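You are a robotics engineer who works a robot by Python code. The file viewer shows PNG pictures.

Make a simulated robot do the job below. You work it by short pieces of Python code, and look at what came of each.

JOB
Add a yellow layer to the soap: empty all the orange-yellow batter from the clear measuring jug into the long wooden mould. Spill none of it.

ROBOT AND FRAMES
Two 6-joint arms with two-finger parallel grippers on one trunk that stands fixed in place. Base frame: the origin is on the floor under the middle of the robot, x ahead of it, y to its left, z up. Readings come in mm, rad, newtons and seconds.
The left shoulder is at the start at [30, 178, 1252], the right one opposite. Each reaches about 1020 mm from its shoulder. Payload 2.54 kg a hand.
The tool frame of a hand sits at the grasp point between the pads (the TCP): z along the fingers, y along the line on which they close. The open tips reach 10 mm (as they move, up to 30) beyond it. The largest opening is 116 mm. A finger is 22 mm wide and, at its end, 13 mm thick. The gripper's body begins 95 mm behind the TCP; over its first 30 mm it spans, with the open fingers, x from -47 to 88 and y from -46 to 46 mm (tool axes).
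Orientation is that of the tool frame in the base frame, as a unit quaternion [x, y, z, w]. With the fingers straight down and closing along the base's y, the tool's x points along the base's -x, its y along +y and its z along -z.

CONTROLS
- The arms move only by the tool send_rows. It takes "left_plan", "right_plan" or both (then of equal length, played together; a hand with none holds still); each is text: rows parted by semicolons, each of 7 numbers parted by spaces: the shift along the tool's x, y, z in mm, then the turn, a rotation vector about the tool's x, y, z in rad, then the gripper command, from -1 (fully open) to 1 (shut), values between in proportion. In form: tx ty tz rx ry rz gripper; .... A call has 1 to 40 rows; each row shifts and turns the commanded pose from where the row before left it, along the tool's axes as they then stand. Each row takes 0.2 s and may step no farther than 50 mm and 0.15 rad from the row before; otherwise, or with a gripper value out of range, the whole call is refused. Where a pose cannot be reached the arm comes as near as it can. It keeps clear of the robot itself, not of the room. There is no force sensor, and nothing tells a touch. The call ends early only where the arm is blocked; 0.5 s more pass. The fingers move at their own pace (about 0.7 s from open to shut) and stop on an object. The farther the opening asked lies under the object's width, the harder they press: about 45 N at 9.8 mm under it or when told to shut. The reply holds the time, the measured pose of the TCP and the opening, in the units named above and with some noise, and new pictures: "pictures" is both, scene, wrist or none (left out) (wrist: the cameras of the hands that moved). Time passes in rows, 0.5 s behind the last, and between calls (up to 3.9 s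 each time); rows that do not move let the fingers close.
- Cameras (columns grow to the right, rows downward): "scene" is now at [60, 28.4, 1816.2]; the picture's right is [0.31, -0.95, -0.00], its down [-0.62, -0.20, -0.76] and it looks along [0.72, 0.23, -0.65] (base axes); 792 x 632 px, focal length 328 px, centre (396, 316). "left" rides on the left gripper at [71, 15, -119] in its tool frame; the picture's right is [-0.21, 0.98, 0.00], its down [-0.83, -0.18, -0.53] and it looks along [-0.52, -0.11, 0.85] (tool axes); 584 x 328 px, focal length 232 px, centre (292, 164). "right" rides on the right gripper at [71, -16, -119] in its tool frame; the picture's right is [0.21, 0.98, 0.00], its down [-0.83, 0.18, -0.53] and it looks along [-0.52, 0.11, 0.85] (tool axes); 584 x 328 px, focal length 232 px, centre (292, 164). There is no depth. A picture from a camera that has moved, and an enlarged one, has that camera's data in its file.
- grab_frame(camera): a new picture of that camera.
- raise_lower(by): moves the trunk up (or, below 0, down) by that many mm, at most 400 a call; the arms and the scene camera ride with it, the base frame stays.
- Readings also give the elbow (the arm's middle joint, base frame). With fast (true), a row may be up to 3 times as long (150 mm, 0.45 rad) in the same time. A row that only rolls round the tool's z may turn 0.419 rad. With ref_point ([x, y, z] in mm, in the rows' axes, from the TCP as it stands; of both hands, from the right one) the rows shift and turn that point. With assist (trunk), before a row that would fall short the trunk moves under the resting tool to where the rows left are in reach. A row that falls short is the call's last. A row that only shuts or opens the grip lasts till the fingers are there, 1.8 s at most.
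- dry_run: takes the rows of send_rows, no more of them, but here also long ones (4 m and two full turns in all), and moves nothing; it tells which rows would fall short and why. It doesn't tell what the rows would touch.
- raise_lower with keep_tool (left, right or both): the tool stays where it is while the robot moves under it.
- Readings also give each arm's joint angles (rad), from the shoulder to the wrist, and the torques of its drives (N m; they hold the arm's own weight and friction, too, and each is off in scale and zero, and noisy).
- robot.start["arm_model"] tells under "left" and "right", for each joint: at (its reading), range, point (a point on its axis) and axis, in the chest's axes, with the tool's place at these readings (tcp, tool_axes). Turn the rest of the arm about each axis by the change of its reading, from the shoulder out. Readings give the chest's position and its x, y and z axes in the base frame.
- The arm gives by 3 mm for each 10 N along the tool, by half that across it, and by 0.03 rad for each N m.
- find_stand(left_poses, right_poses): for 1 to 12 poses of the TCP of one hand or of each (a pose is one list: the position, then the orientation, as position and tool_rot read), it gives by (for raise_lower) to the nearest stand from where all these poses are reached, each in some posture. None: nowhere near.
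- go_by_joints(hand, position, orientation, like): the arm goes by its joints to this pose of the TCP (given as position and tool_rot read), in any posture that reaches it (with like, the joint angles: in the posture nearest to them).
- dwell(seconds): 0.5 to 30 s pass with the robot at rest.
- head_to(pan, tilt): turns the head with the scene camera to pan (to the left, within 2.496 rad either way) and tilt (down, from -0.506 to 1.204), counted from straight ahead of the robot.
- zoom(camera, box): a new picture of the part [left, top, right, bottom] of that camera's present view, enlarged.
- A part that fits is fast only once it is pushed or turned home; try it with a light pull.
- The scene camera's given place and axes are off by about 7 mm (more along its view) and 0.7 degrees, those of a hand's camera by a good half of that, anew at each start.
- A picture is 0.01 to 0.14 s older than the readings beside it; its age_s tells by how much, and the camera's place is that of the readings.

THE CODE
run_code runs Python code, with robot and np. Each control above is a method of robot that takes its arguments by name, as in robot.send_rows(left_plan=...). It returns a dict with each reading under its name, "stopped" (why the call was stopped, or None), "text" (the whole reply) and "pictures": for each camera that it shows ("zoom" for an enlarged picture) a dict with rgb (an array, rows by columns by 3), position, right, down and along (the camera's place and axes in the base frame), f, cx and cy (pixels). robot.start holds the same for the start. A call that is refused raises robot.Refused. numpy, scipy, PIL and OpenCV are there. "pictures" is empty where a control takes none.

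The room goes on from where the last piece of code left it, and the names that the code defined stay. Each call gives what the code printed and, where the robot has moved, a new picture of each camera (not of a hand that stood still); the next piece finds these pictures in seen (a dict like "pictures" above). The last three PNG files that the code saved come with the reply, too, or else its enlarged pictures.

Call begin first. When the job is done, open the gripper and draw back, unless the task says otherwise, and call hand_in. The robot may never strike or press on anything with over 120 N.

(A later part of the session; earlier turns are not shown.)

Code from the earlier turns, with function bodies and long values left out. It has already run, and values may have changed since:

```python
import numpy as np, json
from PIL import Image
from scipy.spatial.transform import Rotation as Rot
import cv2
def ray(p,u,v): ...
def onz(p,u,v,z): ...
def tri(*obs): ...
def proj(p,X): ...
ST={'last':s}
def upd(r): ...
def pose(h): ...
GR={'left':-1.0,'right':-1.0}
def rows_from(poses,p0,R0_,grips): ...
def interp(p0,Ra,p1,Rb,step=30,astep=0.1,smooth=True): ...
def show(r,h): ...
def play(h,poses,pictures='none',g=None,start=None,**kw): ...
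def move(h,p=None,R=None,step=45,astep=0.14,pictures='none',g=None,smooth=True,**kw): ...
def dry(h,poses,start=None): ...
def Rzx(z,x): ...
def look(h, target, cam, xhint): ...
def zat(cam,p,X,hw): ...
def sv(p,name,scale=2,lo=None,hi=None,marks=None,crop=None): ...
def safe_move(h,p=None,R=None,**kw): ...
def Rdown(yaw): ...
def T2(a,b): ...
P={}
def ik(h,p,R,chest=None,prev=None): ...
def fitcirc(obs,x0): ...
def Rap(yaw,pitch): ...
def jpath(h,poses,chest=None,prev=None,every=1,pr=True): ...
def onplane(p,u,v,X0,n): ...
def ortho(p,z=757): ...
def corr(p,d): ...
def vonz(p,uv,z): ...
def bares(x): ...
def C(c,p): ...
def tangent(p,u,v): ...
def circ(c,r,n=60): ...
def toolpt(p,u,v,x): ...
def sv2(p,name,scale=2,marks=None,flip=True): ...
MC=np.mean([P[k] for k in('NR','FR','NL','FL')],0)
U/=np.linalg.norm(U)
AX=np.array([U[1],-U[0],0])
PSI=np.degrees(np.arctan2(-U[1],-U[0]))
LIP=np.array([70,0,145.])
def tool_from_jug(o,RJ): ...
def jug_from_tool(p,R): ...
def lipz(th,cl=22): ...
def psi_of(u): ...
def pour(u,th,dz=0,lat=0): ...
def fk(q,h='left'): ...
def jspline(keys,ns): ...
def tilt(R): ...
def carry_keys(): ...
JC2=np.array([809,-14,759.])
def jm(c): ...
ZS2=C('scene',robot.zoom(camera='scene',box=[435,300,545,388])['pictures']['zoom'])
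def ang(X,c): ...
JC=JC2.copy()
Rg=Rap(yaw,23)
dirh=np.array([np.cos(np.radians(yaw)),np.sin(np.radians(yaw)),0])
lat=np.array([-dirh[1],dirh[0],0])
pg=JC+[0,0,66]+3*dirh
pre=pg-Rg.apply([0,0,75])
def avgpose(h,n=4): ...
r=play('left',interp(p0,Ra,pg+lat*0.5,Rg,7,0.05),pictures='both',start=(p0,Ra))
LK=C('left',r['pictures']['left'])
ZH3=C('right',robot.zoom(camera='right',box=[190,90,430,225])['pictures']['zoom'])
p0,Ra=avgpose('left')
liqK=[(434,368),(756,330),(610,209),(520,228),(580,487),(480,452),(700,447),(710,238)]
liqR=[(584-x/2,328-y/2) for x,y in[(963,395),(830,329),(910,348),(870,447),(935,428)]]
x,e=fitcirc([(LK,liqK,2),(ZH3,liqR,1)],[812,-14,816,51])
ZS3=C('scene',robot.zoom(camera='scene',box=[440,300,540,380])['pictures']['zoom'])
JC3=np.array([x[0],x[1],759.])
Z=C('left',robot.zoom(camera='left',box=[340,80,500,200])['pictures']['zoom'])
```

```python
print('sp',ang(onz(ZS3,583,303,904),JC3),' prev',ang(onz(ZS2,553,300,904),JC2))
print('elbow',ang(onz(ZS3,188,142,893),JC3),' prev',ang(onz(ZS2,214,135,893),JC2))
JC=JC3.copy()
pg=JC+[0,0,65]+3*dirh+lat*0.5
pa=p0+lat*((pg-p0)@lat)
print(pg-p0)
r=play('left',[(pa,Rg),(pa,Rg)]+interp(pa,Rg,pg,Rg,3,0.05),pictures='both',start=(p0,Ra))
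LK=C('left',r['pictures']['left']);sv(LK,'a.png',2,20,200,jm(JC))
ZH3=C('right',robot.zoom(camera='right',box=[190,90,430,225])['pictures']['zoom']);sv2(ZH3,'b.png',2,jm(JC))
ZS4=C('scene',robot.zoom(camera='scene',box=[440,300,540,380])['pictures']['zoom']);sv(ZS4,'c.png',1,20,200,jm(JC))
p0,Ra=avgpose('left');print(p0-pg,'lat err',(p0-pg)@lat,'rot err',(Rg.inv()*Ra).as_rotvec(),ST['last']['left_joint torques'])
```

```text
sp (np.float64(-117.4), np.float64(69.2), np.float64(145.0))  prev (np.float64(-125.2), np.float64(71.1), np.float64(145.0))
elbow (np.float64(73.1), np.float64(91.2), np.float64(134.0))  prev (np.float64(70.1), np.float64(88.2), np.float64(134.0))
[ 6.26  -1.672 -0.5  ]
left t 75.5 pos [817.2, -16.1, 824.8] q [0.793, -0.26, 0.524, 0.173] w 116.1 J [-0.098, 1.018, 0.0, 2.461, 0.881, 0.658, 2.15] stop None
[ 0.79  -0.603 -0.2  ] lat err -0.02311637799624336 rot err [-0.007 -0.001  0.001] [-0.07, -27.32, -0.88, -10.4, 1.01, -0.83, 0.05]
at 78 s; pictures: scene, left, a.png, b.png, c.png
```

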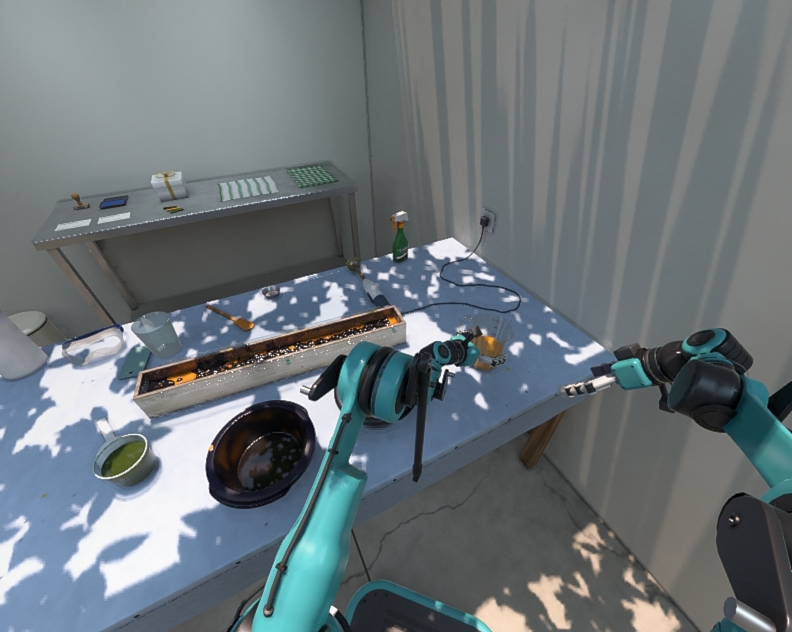

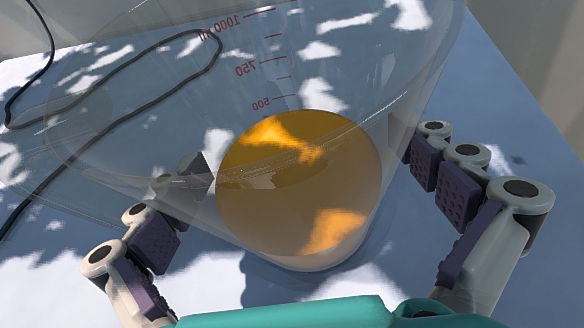

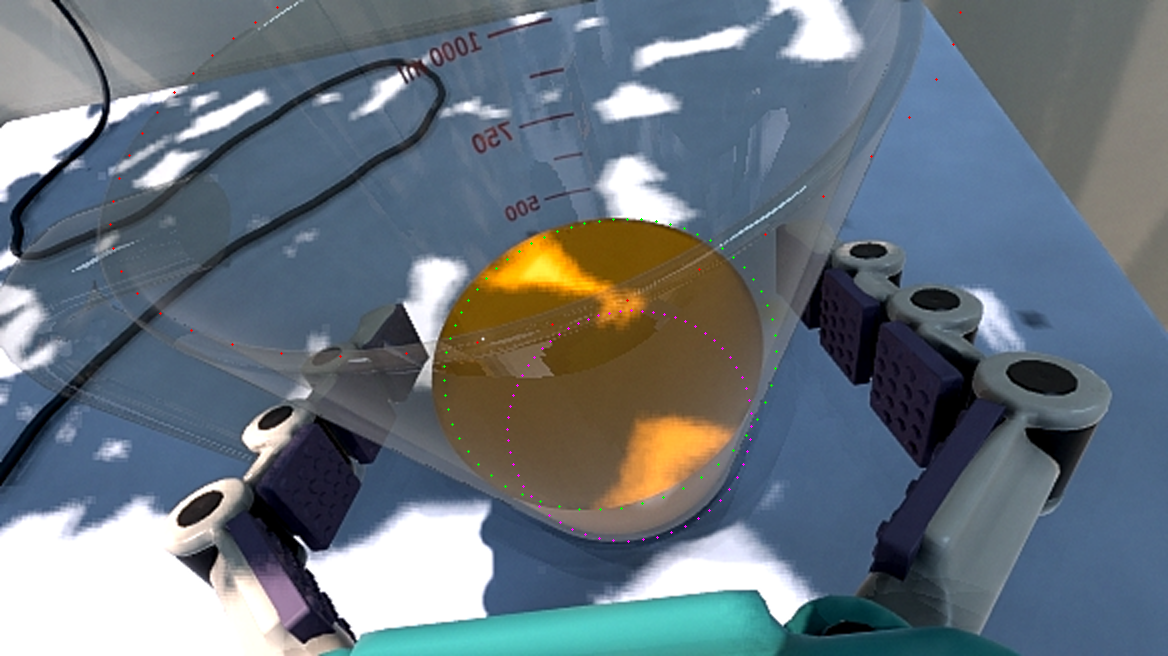

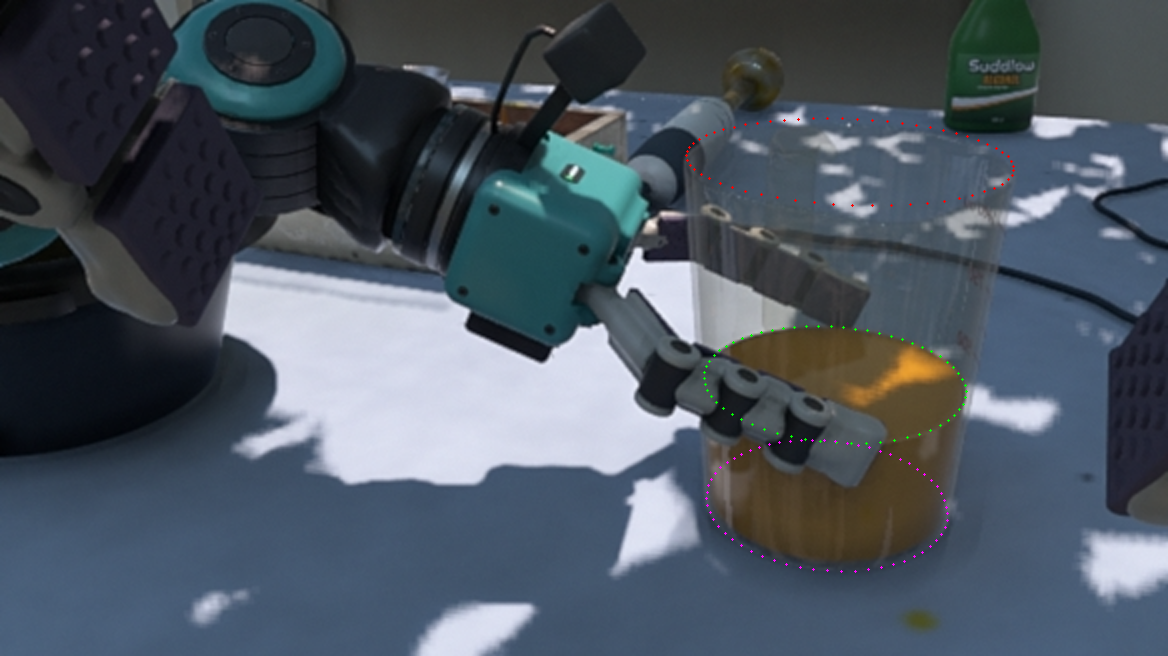

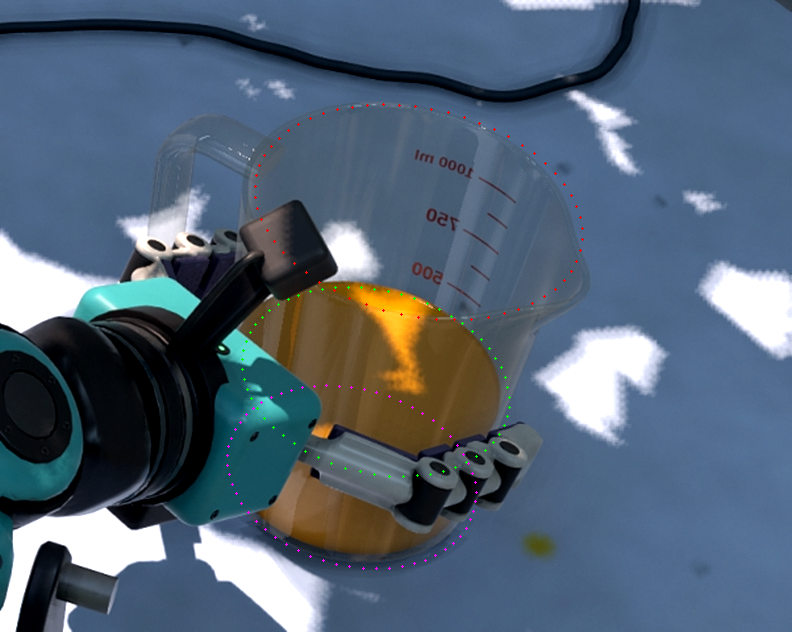

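```python
def grip(h,w,n=3,pictures=None):
    g=1-w/58.;GR[h]=g
    a={h+'_plan':';'.join(['0 0 0 0 0 0 %.3f'%g]*n)}
    if pictures:a['pictures']=pictures
    r=upd(robot.send_rows(**a));show(r,h);return r
r=grip('left',110);r=grip('left',104);r=grip('left',96);r=grip('left',0,pictures='both')
LK=C('left',r['pictures']['left']);sv(LK,'a.png',2,20,200,jm(JC))
ZH3=C('right',robot.zoom(camera='right',box=[190,90,430,225])['pictures']['zoom']);sv2(ZH3,'b.png',2,jm(JC))
ZS4=C('scene',robot.zoom(camera='scene',box=[440,300,540,380])['pictures']['zoom']);sv(ZS4,'c.png',1,20,200,jm(JC))
```

```text
left t 78.5 pos [816.6, -16.1, 823.2] q [0.792, -0.26, 0.525, 0.171] w 114.2 J [-0.099, 1.019, 0.0, 2.464, 0.883, 0.653, 2.145] stop None
left t 79.5 pos [817.0, -15.8, 823.3] q [0.792, -0.261, 0.525, 0.172] w 114.2 J [-0.098, 1.019, 0.0, 2.463, 0.883, 0.654, 2.143] stop None
left t 80.3 pos [817.1, -15.7, 823.3] q [0.792, -0.261, 0.525, 0.172] w 114.2 J [-0.098, 1.019, 0.0, 2.463, 0.883, 0.654, 2.145] stop None
left t 81.2 pos [817.1, -15.7, 823.3] q [0.792, -0.261, 0.525, 0.172] w 114.2 J [-0.098, 1.019, 0.0, 2.463, 0.883, 0.654, 2.145] stop None
at 81 s; pictures: scene, a.png, b.png, c.png
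```

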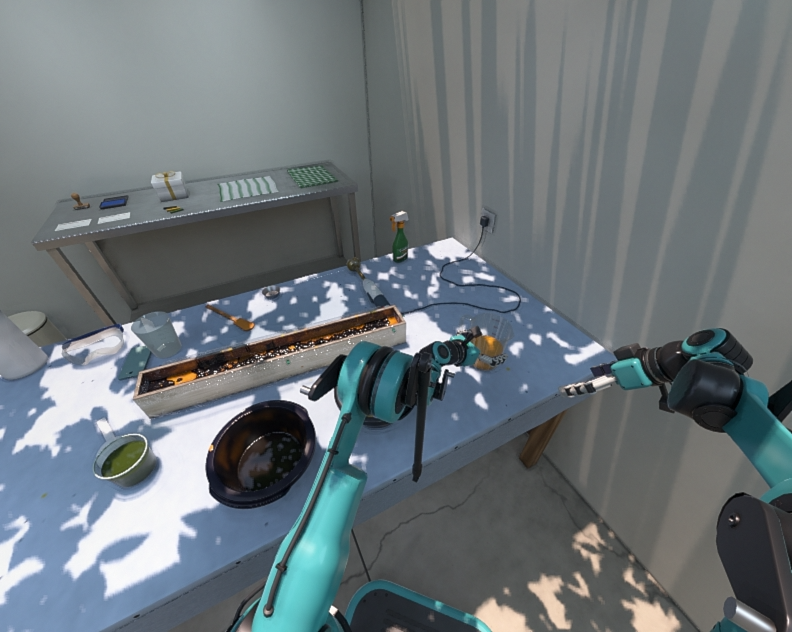

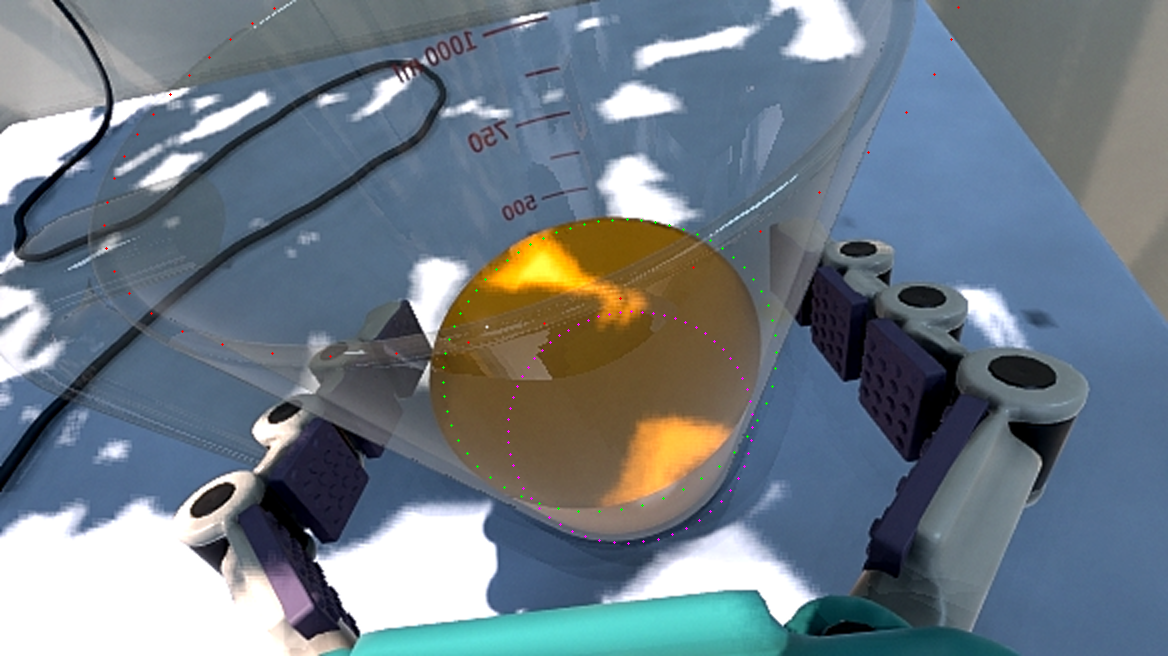

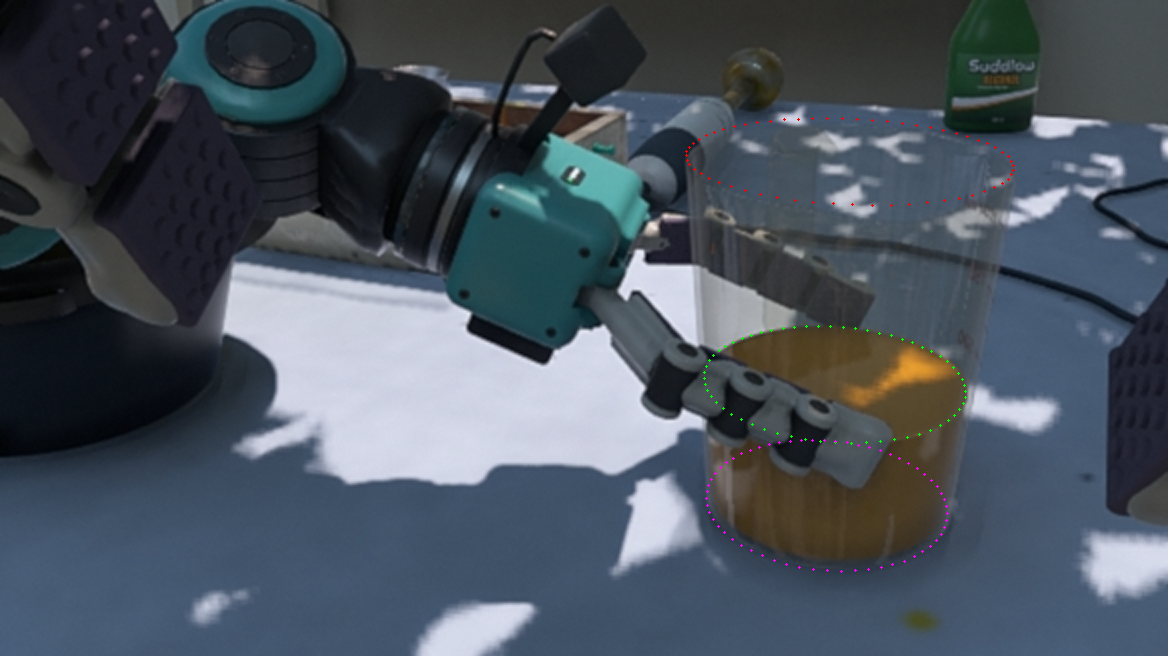

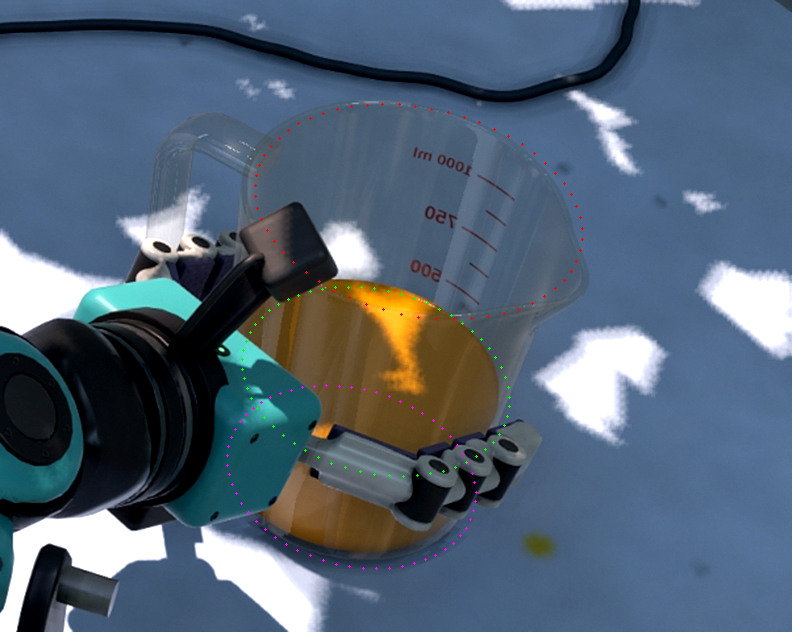

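```python
pG,RG=avgpose('left',2);print(pG,ST['last']['left_joint torques'])
LK0=robot.grab_frame(camera='left')['pictures']['left']
r=play('left',interp(pG,RG,pG+[0,0,30],RG,6,0.05),pictures='both',start=(pG,RG))
p1,R1=avgpose('left',3);print(p1-pG,(RG.inv()*R1).as_rotvec(),ST['last']['left_joint torques'],ST['last']['left_grip_width'])
LK1=robot.grab_frame(camera='left')['pictures']['left']
Image.fromarray(np.vstack([cv2.resize(LK0['rgb'],None,fx=1.7,fy=1.7),cv2.resize(LK1['rgb'],None,fx=1.7,fy=1.7)])).save('a.png')
ZH3=C('right',robot.zoom(camera='right',box=[190,90,430,225])['pictures']['zoom']);sv2(ZH3,'b.png',2,jm(JC+p1-pG))
```

```text
[817.1 -15.7 823.3] [0.17, -27.29, -0.99, -10.88, 0.79, -0.71, 0.18]
left t 84.0 pos [818.0, -16.7, 853.8] q [0.792, -0.26, 0.525, 0.171] w 114.2 J [-0.099, 0.951, 0.0, 2.414, 0.881, 0.654, 2.147] stop None
[ 1.    -1.    30.533] [ 0.003 -0.    -0.001] [-0.09, -28.39, -0.9, -12.11, 1.62, -1.45, 0.0] 114.2
at 85 s; pictures: scene, left, a.png, b.png
```

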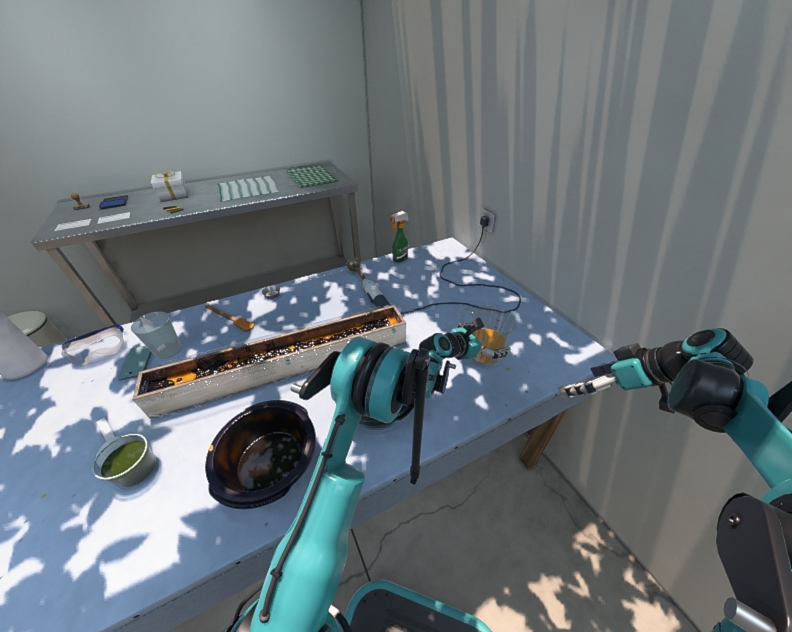

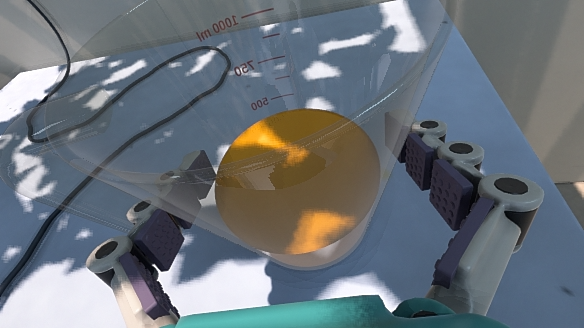

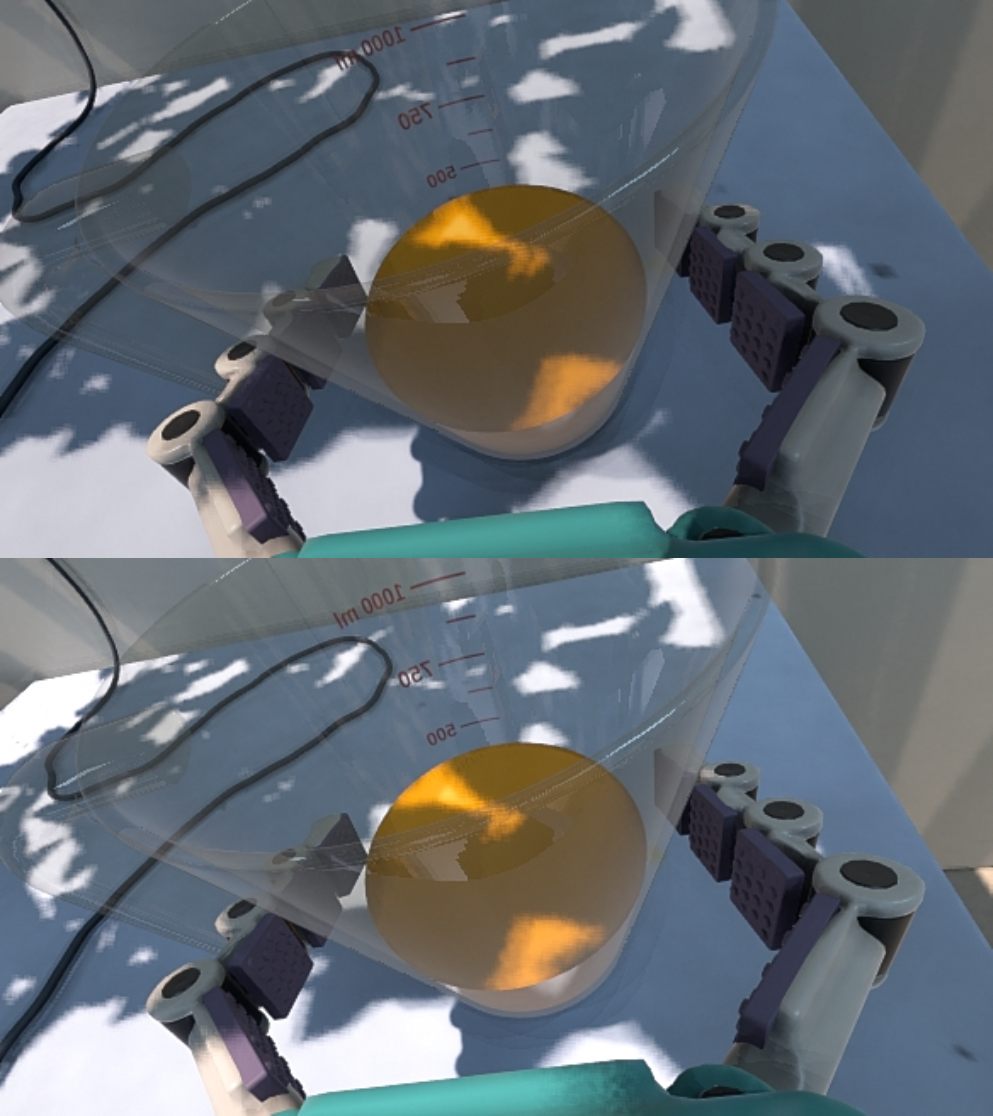

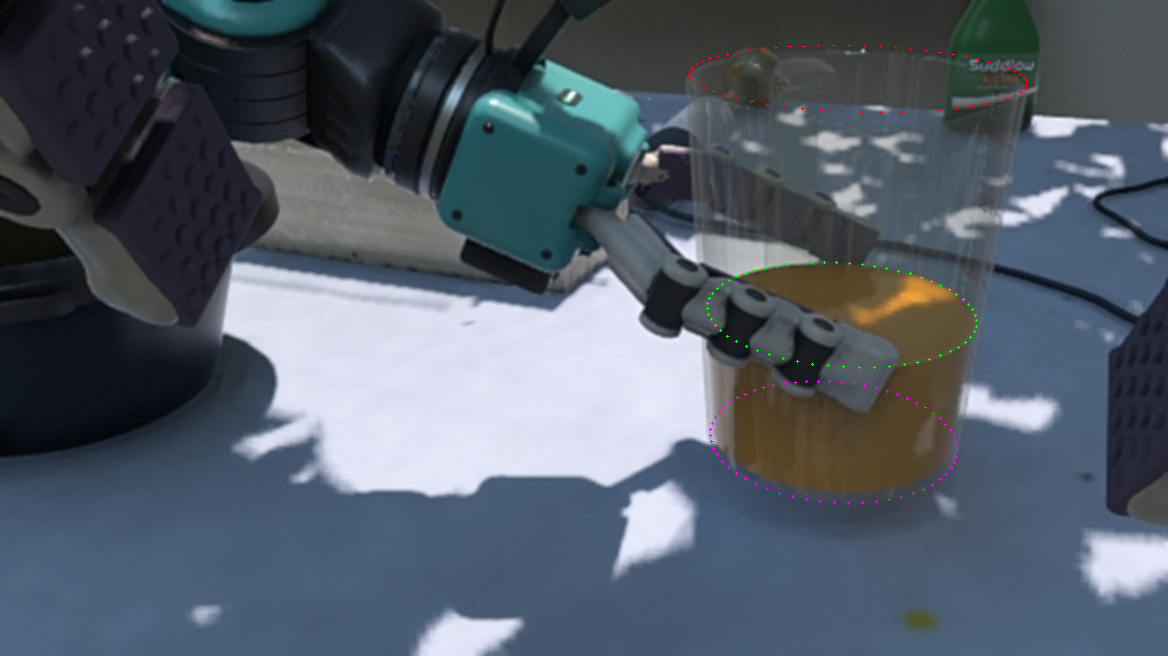

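```python
JC4=JC3+lat*3.2
spw=onz(ZS4,579,299,904);print(JC4,'sp',ang(spw,JC4))
SP0=-118.5
RJ0=Rot.from_euler('z',SP0,degrees=True)
G={'R':RJ0.inv()*RG,'p':RJ0.inv().apply(pG-JC4)};print(G['p'],G['R'].as_matrix())
pg,Rg=pG.copy(),RG
prev=np.array([0.5,0.5,0,2.3,2.2,-0.5,0.5])
for u,th in[(0,30),(100,40),(200,45),(250,52),(200,52),(200,57),(150,60),(50,68),(-50,75),(-150,82),(-250,90),(-250,120),(-100,120),(0,120),(100,120)]:
    p_,R_=pour(u,th);q=ik('left',p_,R_,prev=prev);prev=q;print(u,th,np.round(p_),'wrist',np.round(p_-R_.apply([0,0,245.5])),q)
K=carry_keys();print(np.array(K))
Q=jspline(K,[16,14,22]);PA=[fk(q) for q in Q]
for i,((p_,R_),q) in enumerate(zip(PA,Q)):
    if i%5==0 or i==len(Q)-1:print(i,np.round(p_),round(tilt(R_),1),q,np.round(jug_from_tool(p_,R_)[0]))
print(max(np.linalg.norm(a[0]-b[0]) for a,b in zip(PA,PA[1:])))
r=safe_move('left',*fk(K[0]),step=20,pictures='both')
ZS5=C('scene',zat('scene',r['pictures']['scene'],pg+[0,0,190],65));p1,R1=pose('left')
def jmarks(p,R):
    o,RJ=jug_from_tool(p,R)
    return [(o+RJ.apply(circ([0,0,147],59)),(255,0,0)),(o+RJ.apply(circ([0,0,0],49.5)),(255,0,255)),(o+RJ.apply([LIP,LIP+[1,0,0],LIP+[-1,0,0],[-95,0,36],[-95,0,80],[-95,0,120]]),(0,255,0))]
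sv(ZS5,'a.png',1,20,200,jmarks(p1,R1))
```

```text
[817.22  -12.424 759.   ] sp (np.float64(-117.1), np.float64(70.3), np.float64(145.0))
[ 2.936  1.458 64.3  ] [[ 0.055  0.99   0.126]
 [ 0.386 -0.138  0.912]
 [ 0.921 -0.002 -0.39 ]]
0 30 [540. 645. 949.] wrist [ 388.  479. 1047.] [ 0.701  0.486  0.     2.477  2.859 -0.431 -0.263]
100 40 [467. 720. 949.] wrist [ 339.  532. 1042.] [ 0.855  0.503  0.     2.488  2.866 -0.406 -0.463]
200 45 [397. 792. 948.] wrist [ 288.  591. 1038.] [ 1.013  0.546  0.     2.473  2.984 -0.379 -0.684]
250 52 [362. 828. 946.] wrist [ 269.  616. 1030.] [ 1.074  0.588  0.     2.474  2.919 -0.356 -0.744]
200 52 [397. 792. 946.] wrist [ 296.  584. 1030.] [ 0.993  0.563  0.     2.498  2.802 -0.368 -0.619]
200 57 [397. 792. 944.] wrist [ 302.  579. 1022.] [ 0.977  0.58   0.     2.52   2.668 -0.366 -0.567]
150 60 [432. 756. 942.] wrist [ 333.  544. 1017.] [ 0.881  0.576  0.     2.552  2.482 -0.395 -0.424]
50 68 [504. 682. 942.] wrist [ 397.  471. 1007.] [ 0.674  0.592  0.     2.591  2.153 -0.499 -0.215]
-50 75 [577. 606. 944.] wrist [460. 398. 998.] [ 0.473  0.636  0.     2.589  1.962 -0.624 -0.132]
-150 82 [645. 525. 944.] wrist [532. 312. 988.] [ 0.26   0.722  0.     2.54   1.814 -0.838 -0.09 ]
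-250 90 [715. 442. 945.] wrist [605. 225. 976.] [ 0.08   0.849  0.     2.441  1.719 -1.028 -0.133]
-250 120 [744. 408. 976.] wrist [636. 189. 955.] [ 0.017  0.946  0.     2.412  1.474 -1.098 -0.491]
-100 120 [647. 523. 976.] wrist [539. 303. 955.] [ 0.242  0.809  0.     2.604  1.459 -0.875 -0.463]
0 120 [582. 599. 976.] wrist [481. 376. 955.] [ 0.413  0.765  0.     2.676  1.443 -0.739 -0.441]
100 120 [515. 673. 976.] wrist [431. 444. 955.] [ 0.587  0.749  0.     2.702  1.426 -0.637 -0.419]
[[-0.099  0.706  0.     2.126  0.878  0.657  2.15 ]
 [ 0.05   0.72   0.     2.22   1.571  0.3    1.571]
 [ 0.25   0.6    0.     2.35   1.571 -0.3    1.571]
 [ 0.701  0.352  0.     2.295  2.859 -0.431 -0.263]]
0 [818. -15. 994.] 0.3 [-0.098  0.706  0.     2.126  0.886  0.655  2.144] [818. -12. 930.]
5 [ 830.    3. 1021.] 8.4 [-0.068  0.71   0.     2.145  1.097  0.586  1.967] [838.   1. 957.]
10 [ 851.   63. 1054.] 18.9 [-0.011  0.717  0.     2.181  1.41   0.453  1.705] [869.  58. 993.]
15 [ 862.  147. 1060.] 23.0 [0.05  0.72  0.    2.22  1.571 0.3   1.571] [ 885.  144. 1000.]
20 [ 849.  252. 1052.] 23.0 [0.113 0.696 0.    2.273 1.571 0.077 1.571] [872. 255. 992.]
25 [ 800.  368. 1050.] 23.0 [ 0.186  0.643  0.     2.33   1.571 -0.183  1.571] [821. 379. 990.]
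30 [ 747.  453. 1056.] 22.8 [ 0.268  0.59   0.     2.35   1.579 -0.311  1.56 ] [765. 468. 996.]
35 [ 687.  534. 1051.] 19.3 [ 0.385  0.524  0.     2.34   1.806 -0.359  1.236] [694. 554. 990.]
40 [ 617.  602. 1031.] 19.3 [ 0.521  0.45   0.     2.323  2.215 -0.396  0.654] [608. 623. 970.]
45 [ 564.  635. 1014.] 25.8 [ 0.638  0.386  0.     2.305  2.624 -0.42   0.071] [543. 657. 957.]
50 [ 541.  644. 1009.] 29.9 [ 0.699  0.353  0.     2.296  2.851 -0.43  -0.252] [517. 669. 955.]
51 [ 540.  645. 1009.] 30.0 [ 0.701  0.352  0.     2.295  2.859 -0.431 -0.263] [516. 670. 955.]
25.70852626625034
left t 88.7 pos [815.3, -15.2, 992.6] q [0.792, -0.26, 0.525, 0.171] w 114.2 J [-0.098, 0.691, 0.0, 2.124, 0.883, 0.654, 2.145] stop None
at 89 s; pictures: scene, left, a.png
```

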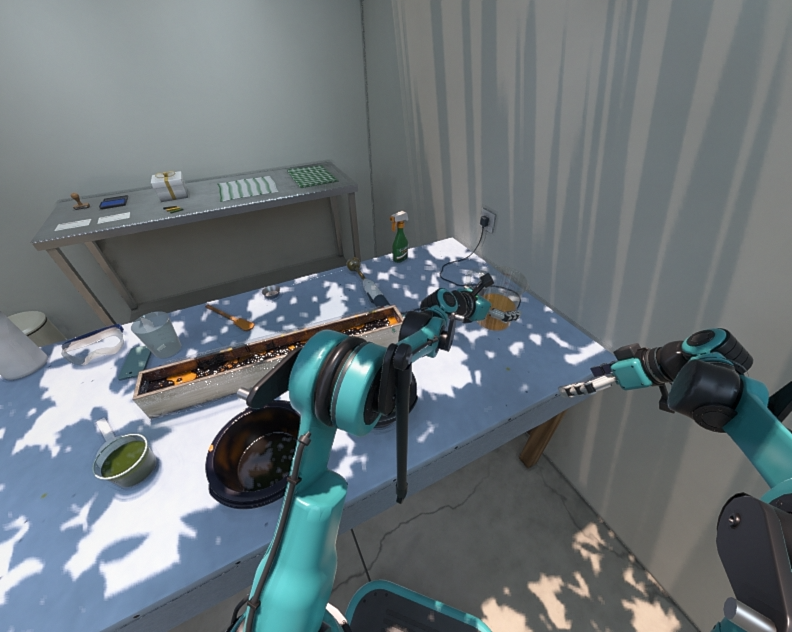

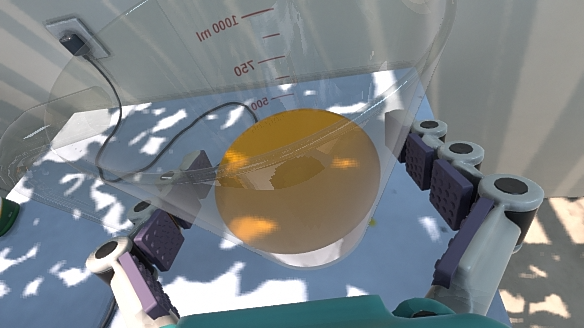

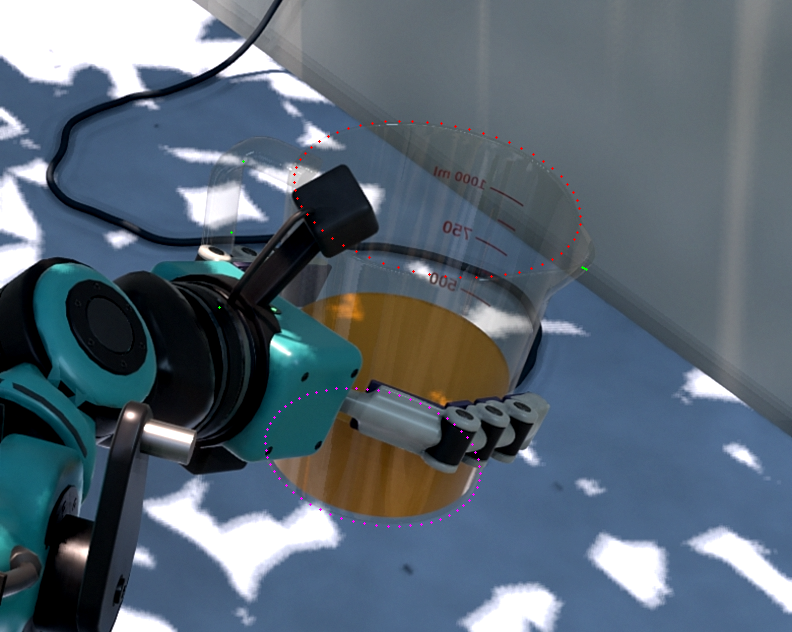

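```python
def psi_of(u): return PSI+np.interp(u,[-50,250],[0,16])
K[3]=ik('left',*pour(-100,32,60),prev=np.array([0.5,0.5,0,2.3,2.2,-0.5,0.5]));print(K[3])
Q=jspline(K,[18,16,20]);PA=[fk(q) for q in Q]
print(max(tilt(R_) for p_,R_ in PA),min(jug_from_tool(*x)[0][2] for x in PA))
Qd=jspline(K,[13,12,14]);t=dry('left',[fk(q) for q in Qd]);print(t)
if 'every row is in reach' in t:
    # first leg stops (smoothly) with the tool level, second leg crosses and arrives
    Q1=jspline(K[:2],[20]);Q2=jspline(K[1:],[19,21]);PA1=[fk(q) for q in Q1];PA2=[fk(q) for q in Q2]
    r=play('left',PA1,pictures='wrist');La=r['pictures']['left']
    Image.fromarray(La['rgb']).save('a.png')
```

```text
[ 0.502  0.381  0.     2.283  2.533 -0.506  0.062]
31.99999999999999 929.8614215542615
every row is in reach
left t 93.0 pos [863.7, 149.0, 1060.6] q [0.703, -0.089, 0.7, 0.088] w 114.2 J [0.054, 0.71, 0.0, 2.21, 1.58, 0.304, 1.562] stop None
at 93 s; pictures: scene, left, a.png
```

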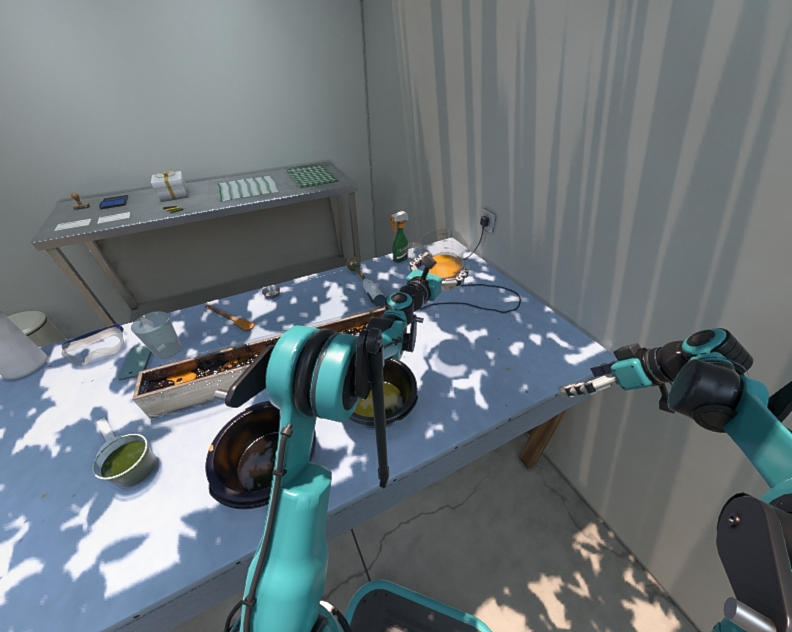

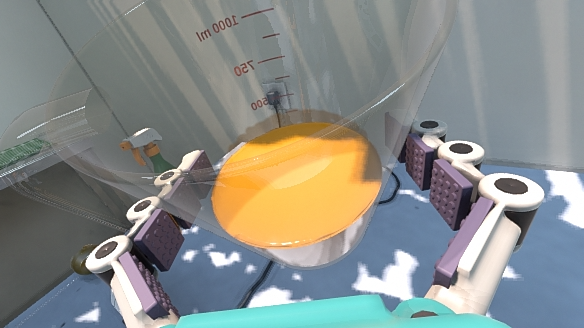

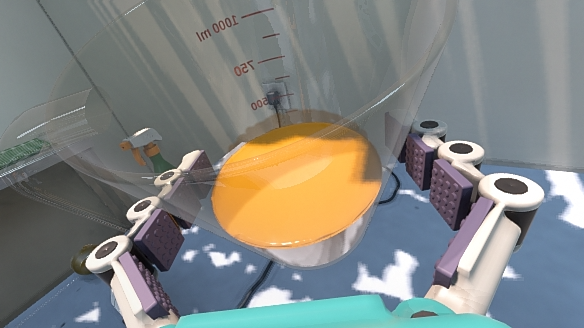

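```python
t=dry('left',PA2);print(t)
if 'every row is in reach' in t:
    r=play('left',PA2,pictures='both');print(PA2[-1][0],Q2[-1])
    Sx=C('scene',r['pictures']['scene'])
    mm=[(np.array([P[k] for k in('NR','FR','NL','FL')]),(255,0,0))]
    Z=C('scene',robot.zoom(camera='scene',box=[120,240,420,440])['pictures']['zoom']);sv(Z,'a.png',1,marks=mm+jmarks(*pose('left')))
```

```text
every row is in reach
left t 102.0 pos [606.7, 570.3, 1005.7] q [0.832, 0.084, 0.417, -0.356] w 114.2 J [0.503, 0.377, 0.0, 2.283, 2.534, -0.504, 0.066] stop None
[ 606.338  571.355 1009.205] [ 0.502  0.381  0.     2.283  2.533 -0.506  0.062]
at 103 s; pictures: scene, left, a.png
```

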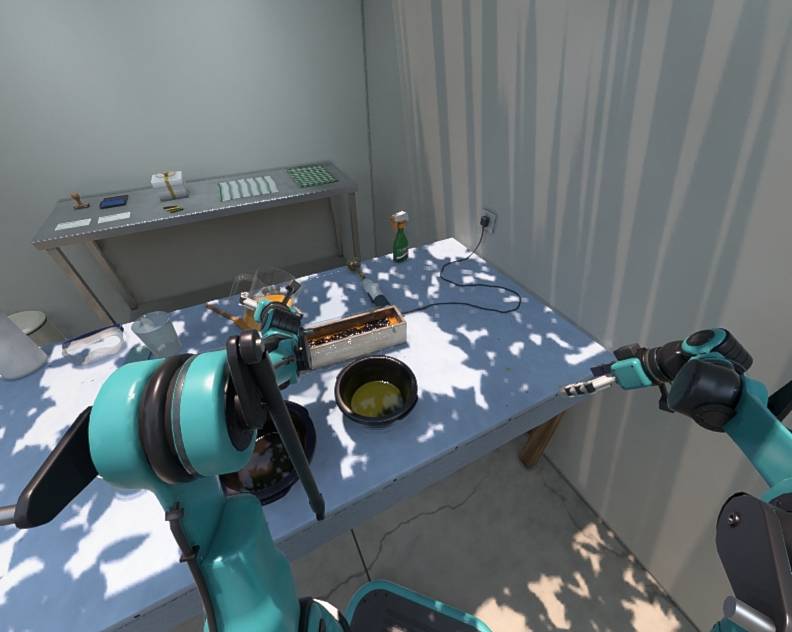

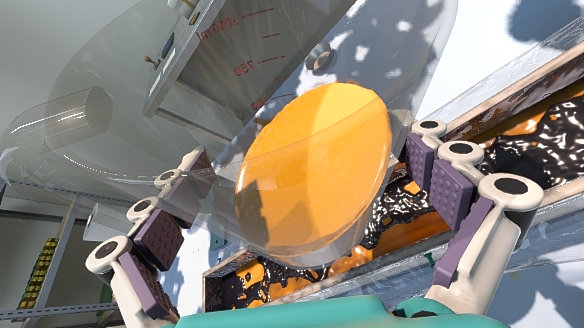

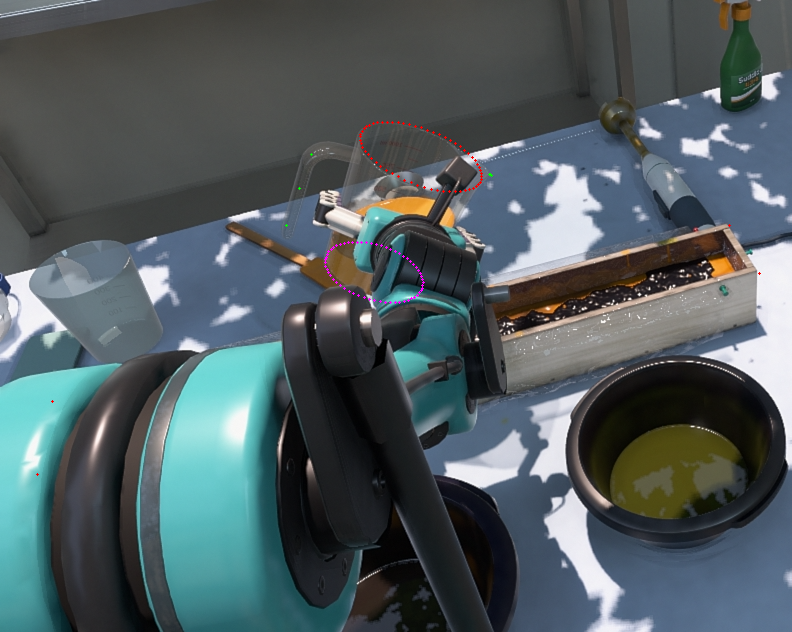

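```python
p,R=look('right',[620,560,930],[745,-30,1090],[0,0,1]);print(p,R.as_matrix(),p-R.apply([0,0,245.5]))
p0,Ra=pose('right');path=interp(p0,Ra,p,R,60,0.25,False);jpath('right',path);print(dry('right',path))
p_,R_=look('right',[620,560,880],[745,-30,1090],[0,0,-1]);print(p_,p_-R_.apply([0,0,245.5]),ik('right',p_,R_))
```

```text
[ 717.174  101.397 1052.75 ] [[-0.058 -0.988 -0.144]
 [-0.742 -0.054  0.668]
 [-0.668  0.146 -0.73 ]] [ 752.507  -62.661 1231.934]
0 [ 638. -165.  979.] [ 0.219  0.488  0.     1.972  0.632  1.475 -1.21 ]
1 [ 654. -111.  994.] [ 0.136  0.54   0.     1.904  0.658  1.497 -1.24 ]
2 [ 670.  -58. 1009.] [ 0.056  0.612  0.     1.824  0.683  1.522 -1.274]
3 [ 685.   -5. 1023.] [-0.02   0.707  0.     1.725  0.707  1.548 -1.311]
4 [ 701.   48. 1038.] [-0.091  0.84   0.     1.59   0.731  1.576 -1.351]
5 [ 717.  101. 1053.] [-0.158  1.092  0.     1.33   0.752  1.608 -1.396]
every row is in reach
[ 717.601   99.263 1045.646] [ 766.666 -135.035  991.175] [array([-0.058,  1.229,  0.   ,  1.943,  1.797,  1.716,  1.817]), array([-0.058,  1.229,  0.   ,  1.943, -1.345, -1.716, -1.325])]
at 107 s; pictures: scene
```

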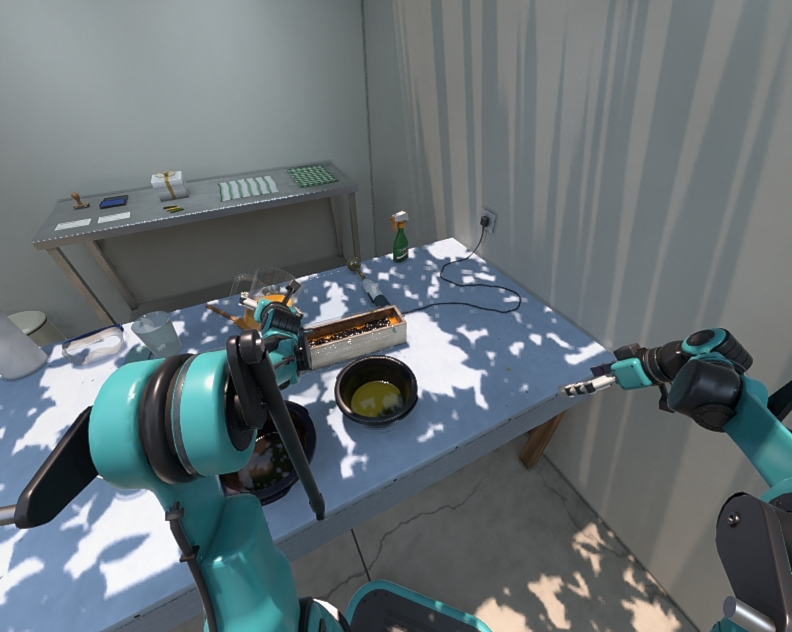

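```python
p,R=look('right',[640,560,960],[750,-60,1050],[0,0,1]);print(p,p-R.apply([0,0,245.5]))
r=safe_move('right',p,R,pictures='both')
def mouldmarks():
    us=np.linspace(-384,384,41)
    e=[MC+U*u+AX*a+[0,0,1] for u in us for a in(-49.5,49.5)]
    return [(np.array(e),(255,255,0)),(np.array([MC+U*u+[0,0,-37] for u in us]),(0,255,255))]
def obs(name,X,hw=70,marks=None):
    pr=robot.grab_frame(camera='right')['pictures']['right'] if False else RO
    Z=C('right',zat('right',pr,X,hw));sv2(Z,name,2,marks);return Z
RO=C('right',r['pictures']['right'])
Z=obs('a.png',MC+[0,0,70]-U*60,130,mouldmarks()+jmarks(*pose('left')))
```

```text
[ 725.948   75.633 1028.732] [ 759.282 -109.029 1187.034]
right t 114.2 pos [725.9, 77.3, 1028.4] q [-0.631, 0.653, 0.347, 0.235] w 115.8 J [-0.096, 1.016, 0.0, 1.527, 0.862, 1.628, -1.417] stop None
at 115 s; pictures: scene, right, a.png
```

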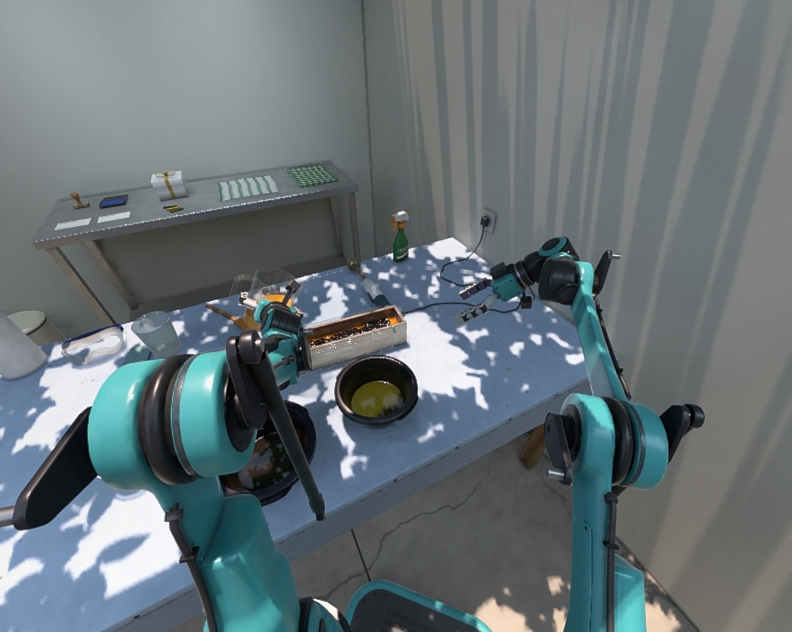

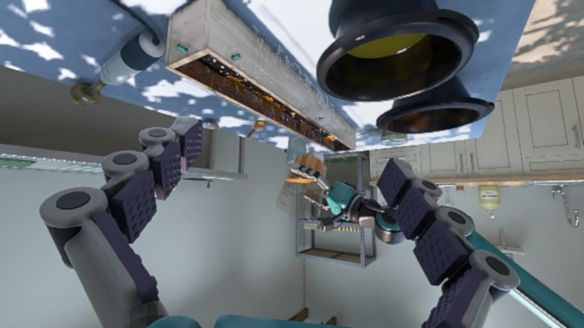

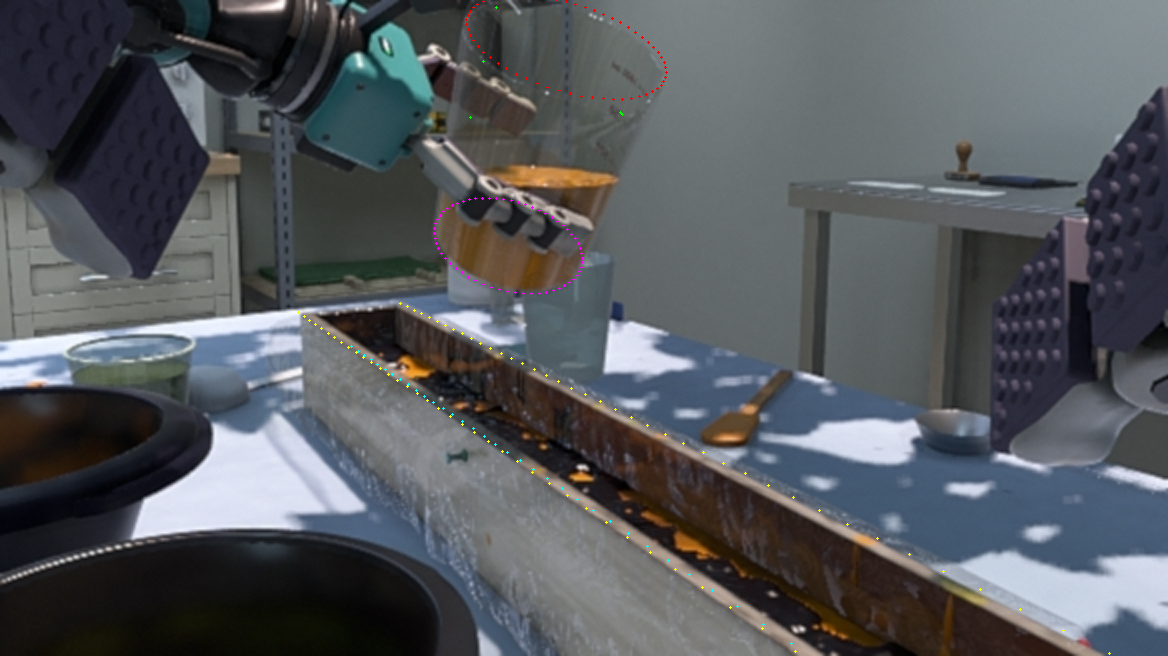

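```python
xs,ys,zs=np.meshgrid(np.arange(-60,72,1.5),np.arange(-60,61,1.5),np.arange(3,146,1.5),indexing='ij')
rin=47.8+(57.2-47.8)*zs/147;an=np.arctan2(ys,xs)
rin=rin+11*np.clip((zs-110)/35,0,1)**1.5*np.exp(-(an/0.3)**2)
ins=np.hypot(xs,ys)<rin;vx=1.5**3/1000
V0=(ins&(zs<56)).sum()*vx;print('V0',V0)
def Vmax(th):
    t=np.radians(th);return (ins&((-(xs-68)*np.sin(t)+(zs-145)*np.cos(t))<0)).sum()*vx
print([(th,round(Vmax(th))) for th in range(50,96,3)])
p,R=look('right',[640,560,950],[735,-30,1130],[0,0,1])
r=safe_move('right',p,R,pictures='wrist');RO=C('right',r['pictures']['right'])
def ppath(keys,ns):
    Kk=jspline(keys,ns);return [pour(*k) for k in Kk]
pp=ppath([[-100,32,60],[40,44,30],[170,50,5]],[12,12])
Qp=jpath('left',pp,every=4);print(Qp[:,4].max());t=dry('left',pp);print(t)
```

```text
V0 418.743
[(50, 505), (53, 433), (56, 362), (59, 294), (62, 231), (65, 175), (68, 124), (71, 81), (74, 45), (77, 18), (80, 3), (83, 0), (86, 0), (89, 0), (92, 0), (95, 0)]
right t 120.5 pos [715.6, 101.0, 1088.4] q [-0.643, 0.679, 0.294, 0.196] w 115.8 J [-0.164, 1.138, 0.0, 1.138, 0.724, 1.571, -1.353] stop None
0 [ 605.  573. 1009.] [ 0.504  0.378  0.     2.282  2.534 -0.505  0.057]
4 [ 580.  603. 1001.] [ 0.573  0.385  0.     2.317  2.591 -0.476 -0.077]
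8 [536. 647. 988.] [ 0.664  0.407  0.     2.375  2.586 -0.46  -0.174]
12 [498. 685. 976.] [ 0.743  0.436  0.     2.421  2.578 -0.448 -0.236]
16 [458. 724. 965.] [ 0.829  0.473  0.     2.459  2.595 -0.431 -0.307]
20 [424. 757. 955.] [ 0.903  0.511  0.     2.484  2.614 -0.416 -0.367]
23 [414. 767. 952.] [ 0.924  0.524  0.     2.49   2.62  -0.412 -0.384]
2.6197272878851923
every row is in reach
at 121 s; pictures: scene, right
```

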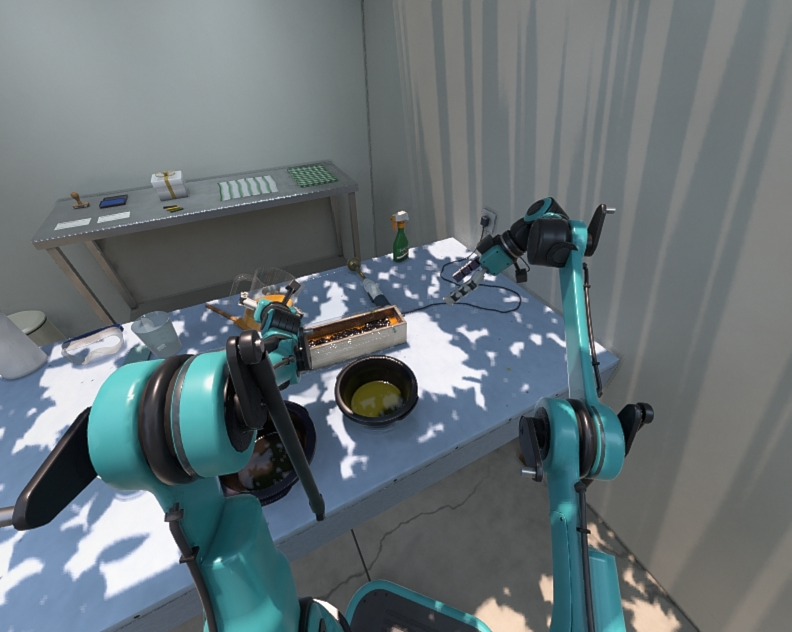

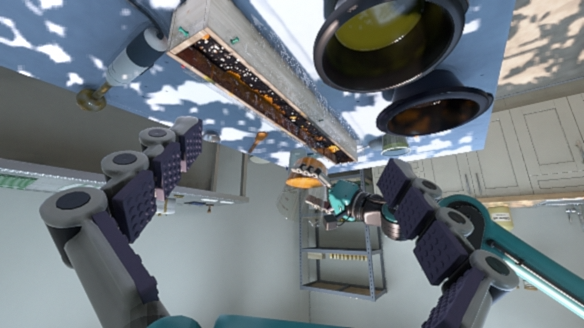

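```python
pp=ppath([[-100,32,60],[50,42,30],[170,48,5]],[12,12])
r=play('left',pp,pictures='both')
def state():
    p1,R1=pose('left');o,RJ=jug_from_tool(p1,R1);L=o+RJ.apply(LIP);up=RJ.apply([0,0,1])
    print('lip u %.0f lat %.1f z %.0f tilt %.1f dir %.1f'%((L-MC)@U,(L-MC)@AX,L[2],np.degrees(np.arccos(up[2])),np.degrees(np.arctan2(up[1],up[0]))),'tq',ST['last']['left_joint torques'],'w',ST['last']['left_grip_width']);return L
L=state()
RO=C('right',robot.grab_frame(camera='right')['pictures']['right'])
drop=lambda L:[(np.array([[L[0],L[1],z] for z in np.arange(810,L[2],8)]),(255,255,255))]
Z=obs('a.png',L+[0,0,-20],75,mouldmarks()+jmarks(*pose('left'))+drop(L))
sv(C('left',r['pictures']['left']),'b.png',2,marks=mouldmarks()+jmarks(*pose('left'))+drop(L))
```

```text
left t 130.3 pos [414.8, 768.0, 952.0] q [0.818, 0.087, 0.303, -0.481] w 114.2 J [0.937, 0.511, 0.0, 2.478, 2.7, -0.4, -0.426] stop None
lip u 170 lat 0.4 z 957 tilt 47.7 dir -38.8 tq [0.0, -20.53, -0.94, -11.56, -0.58, 2.47, 0.03] w 114.2
at 131 s; pictures: scene, left, a.png, b.png
```

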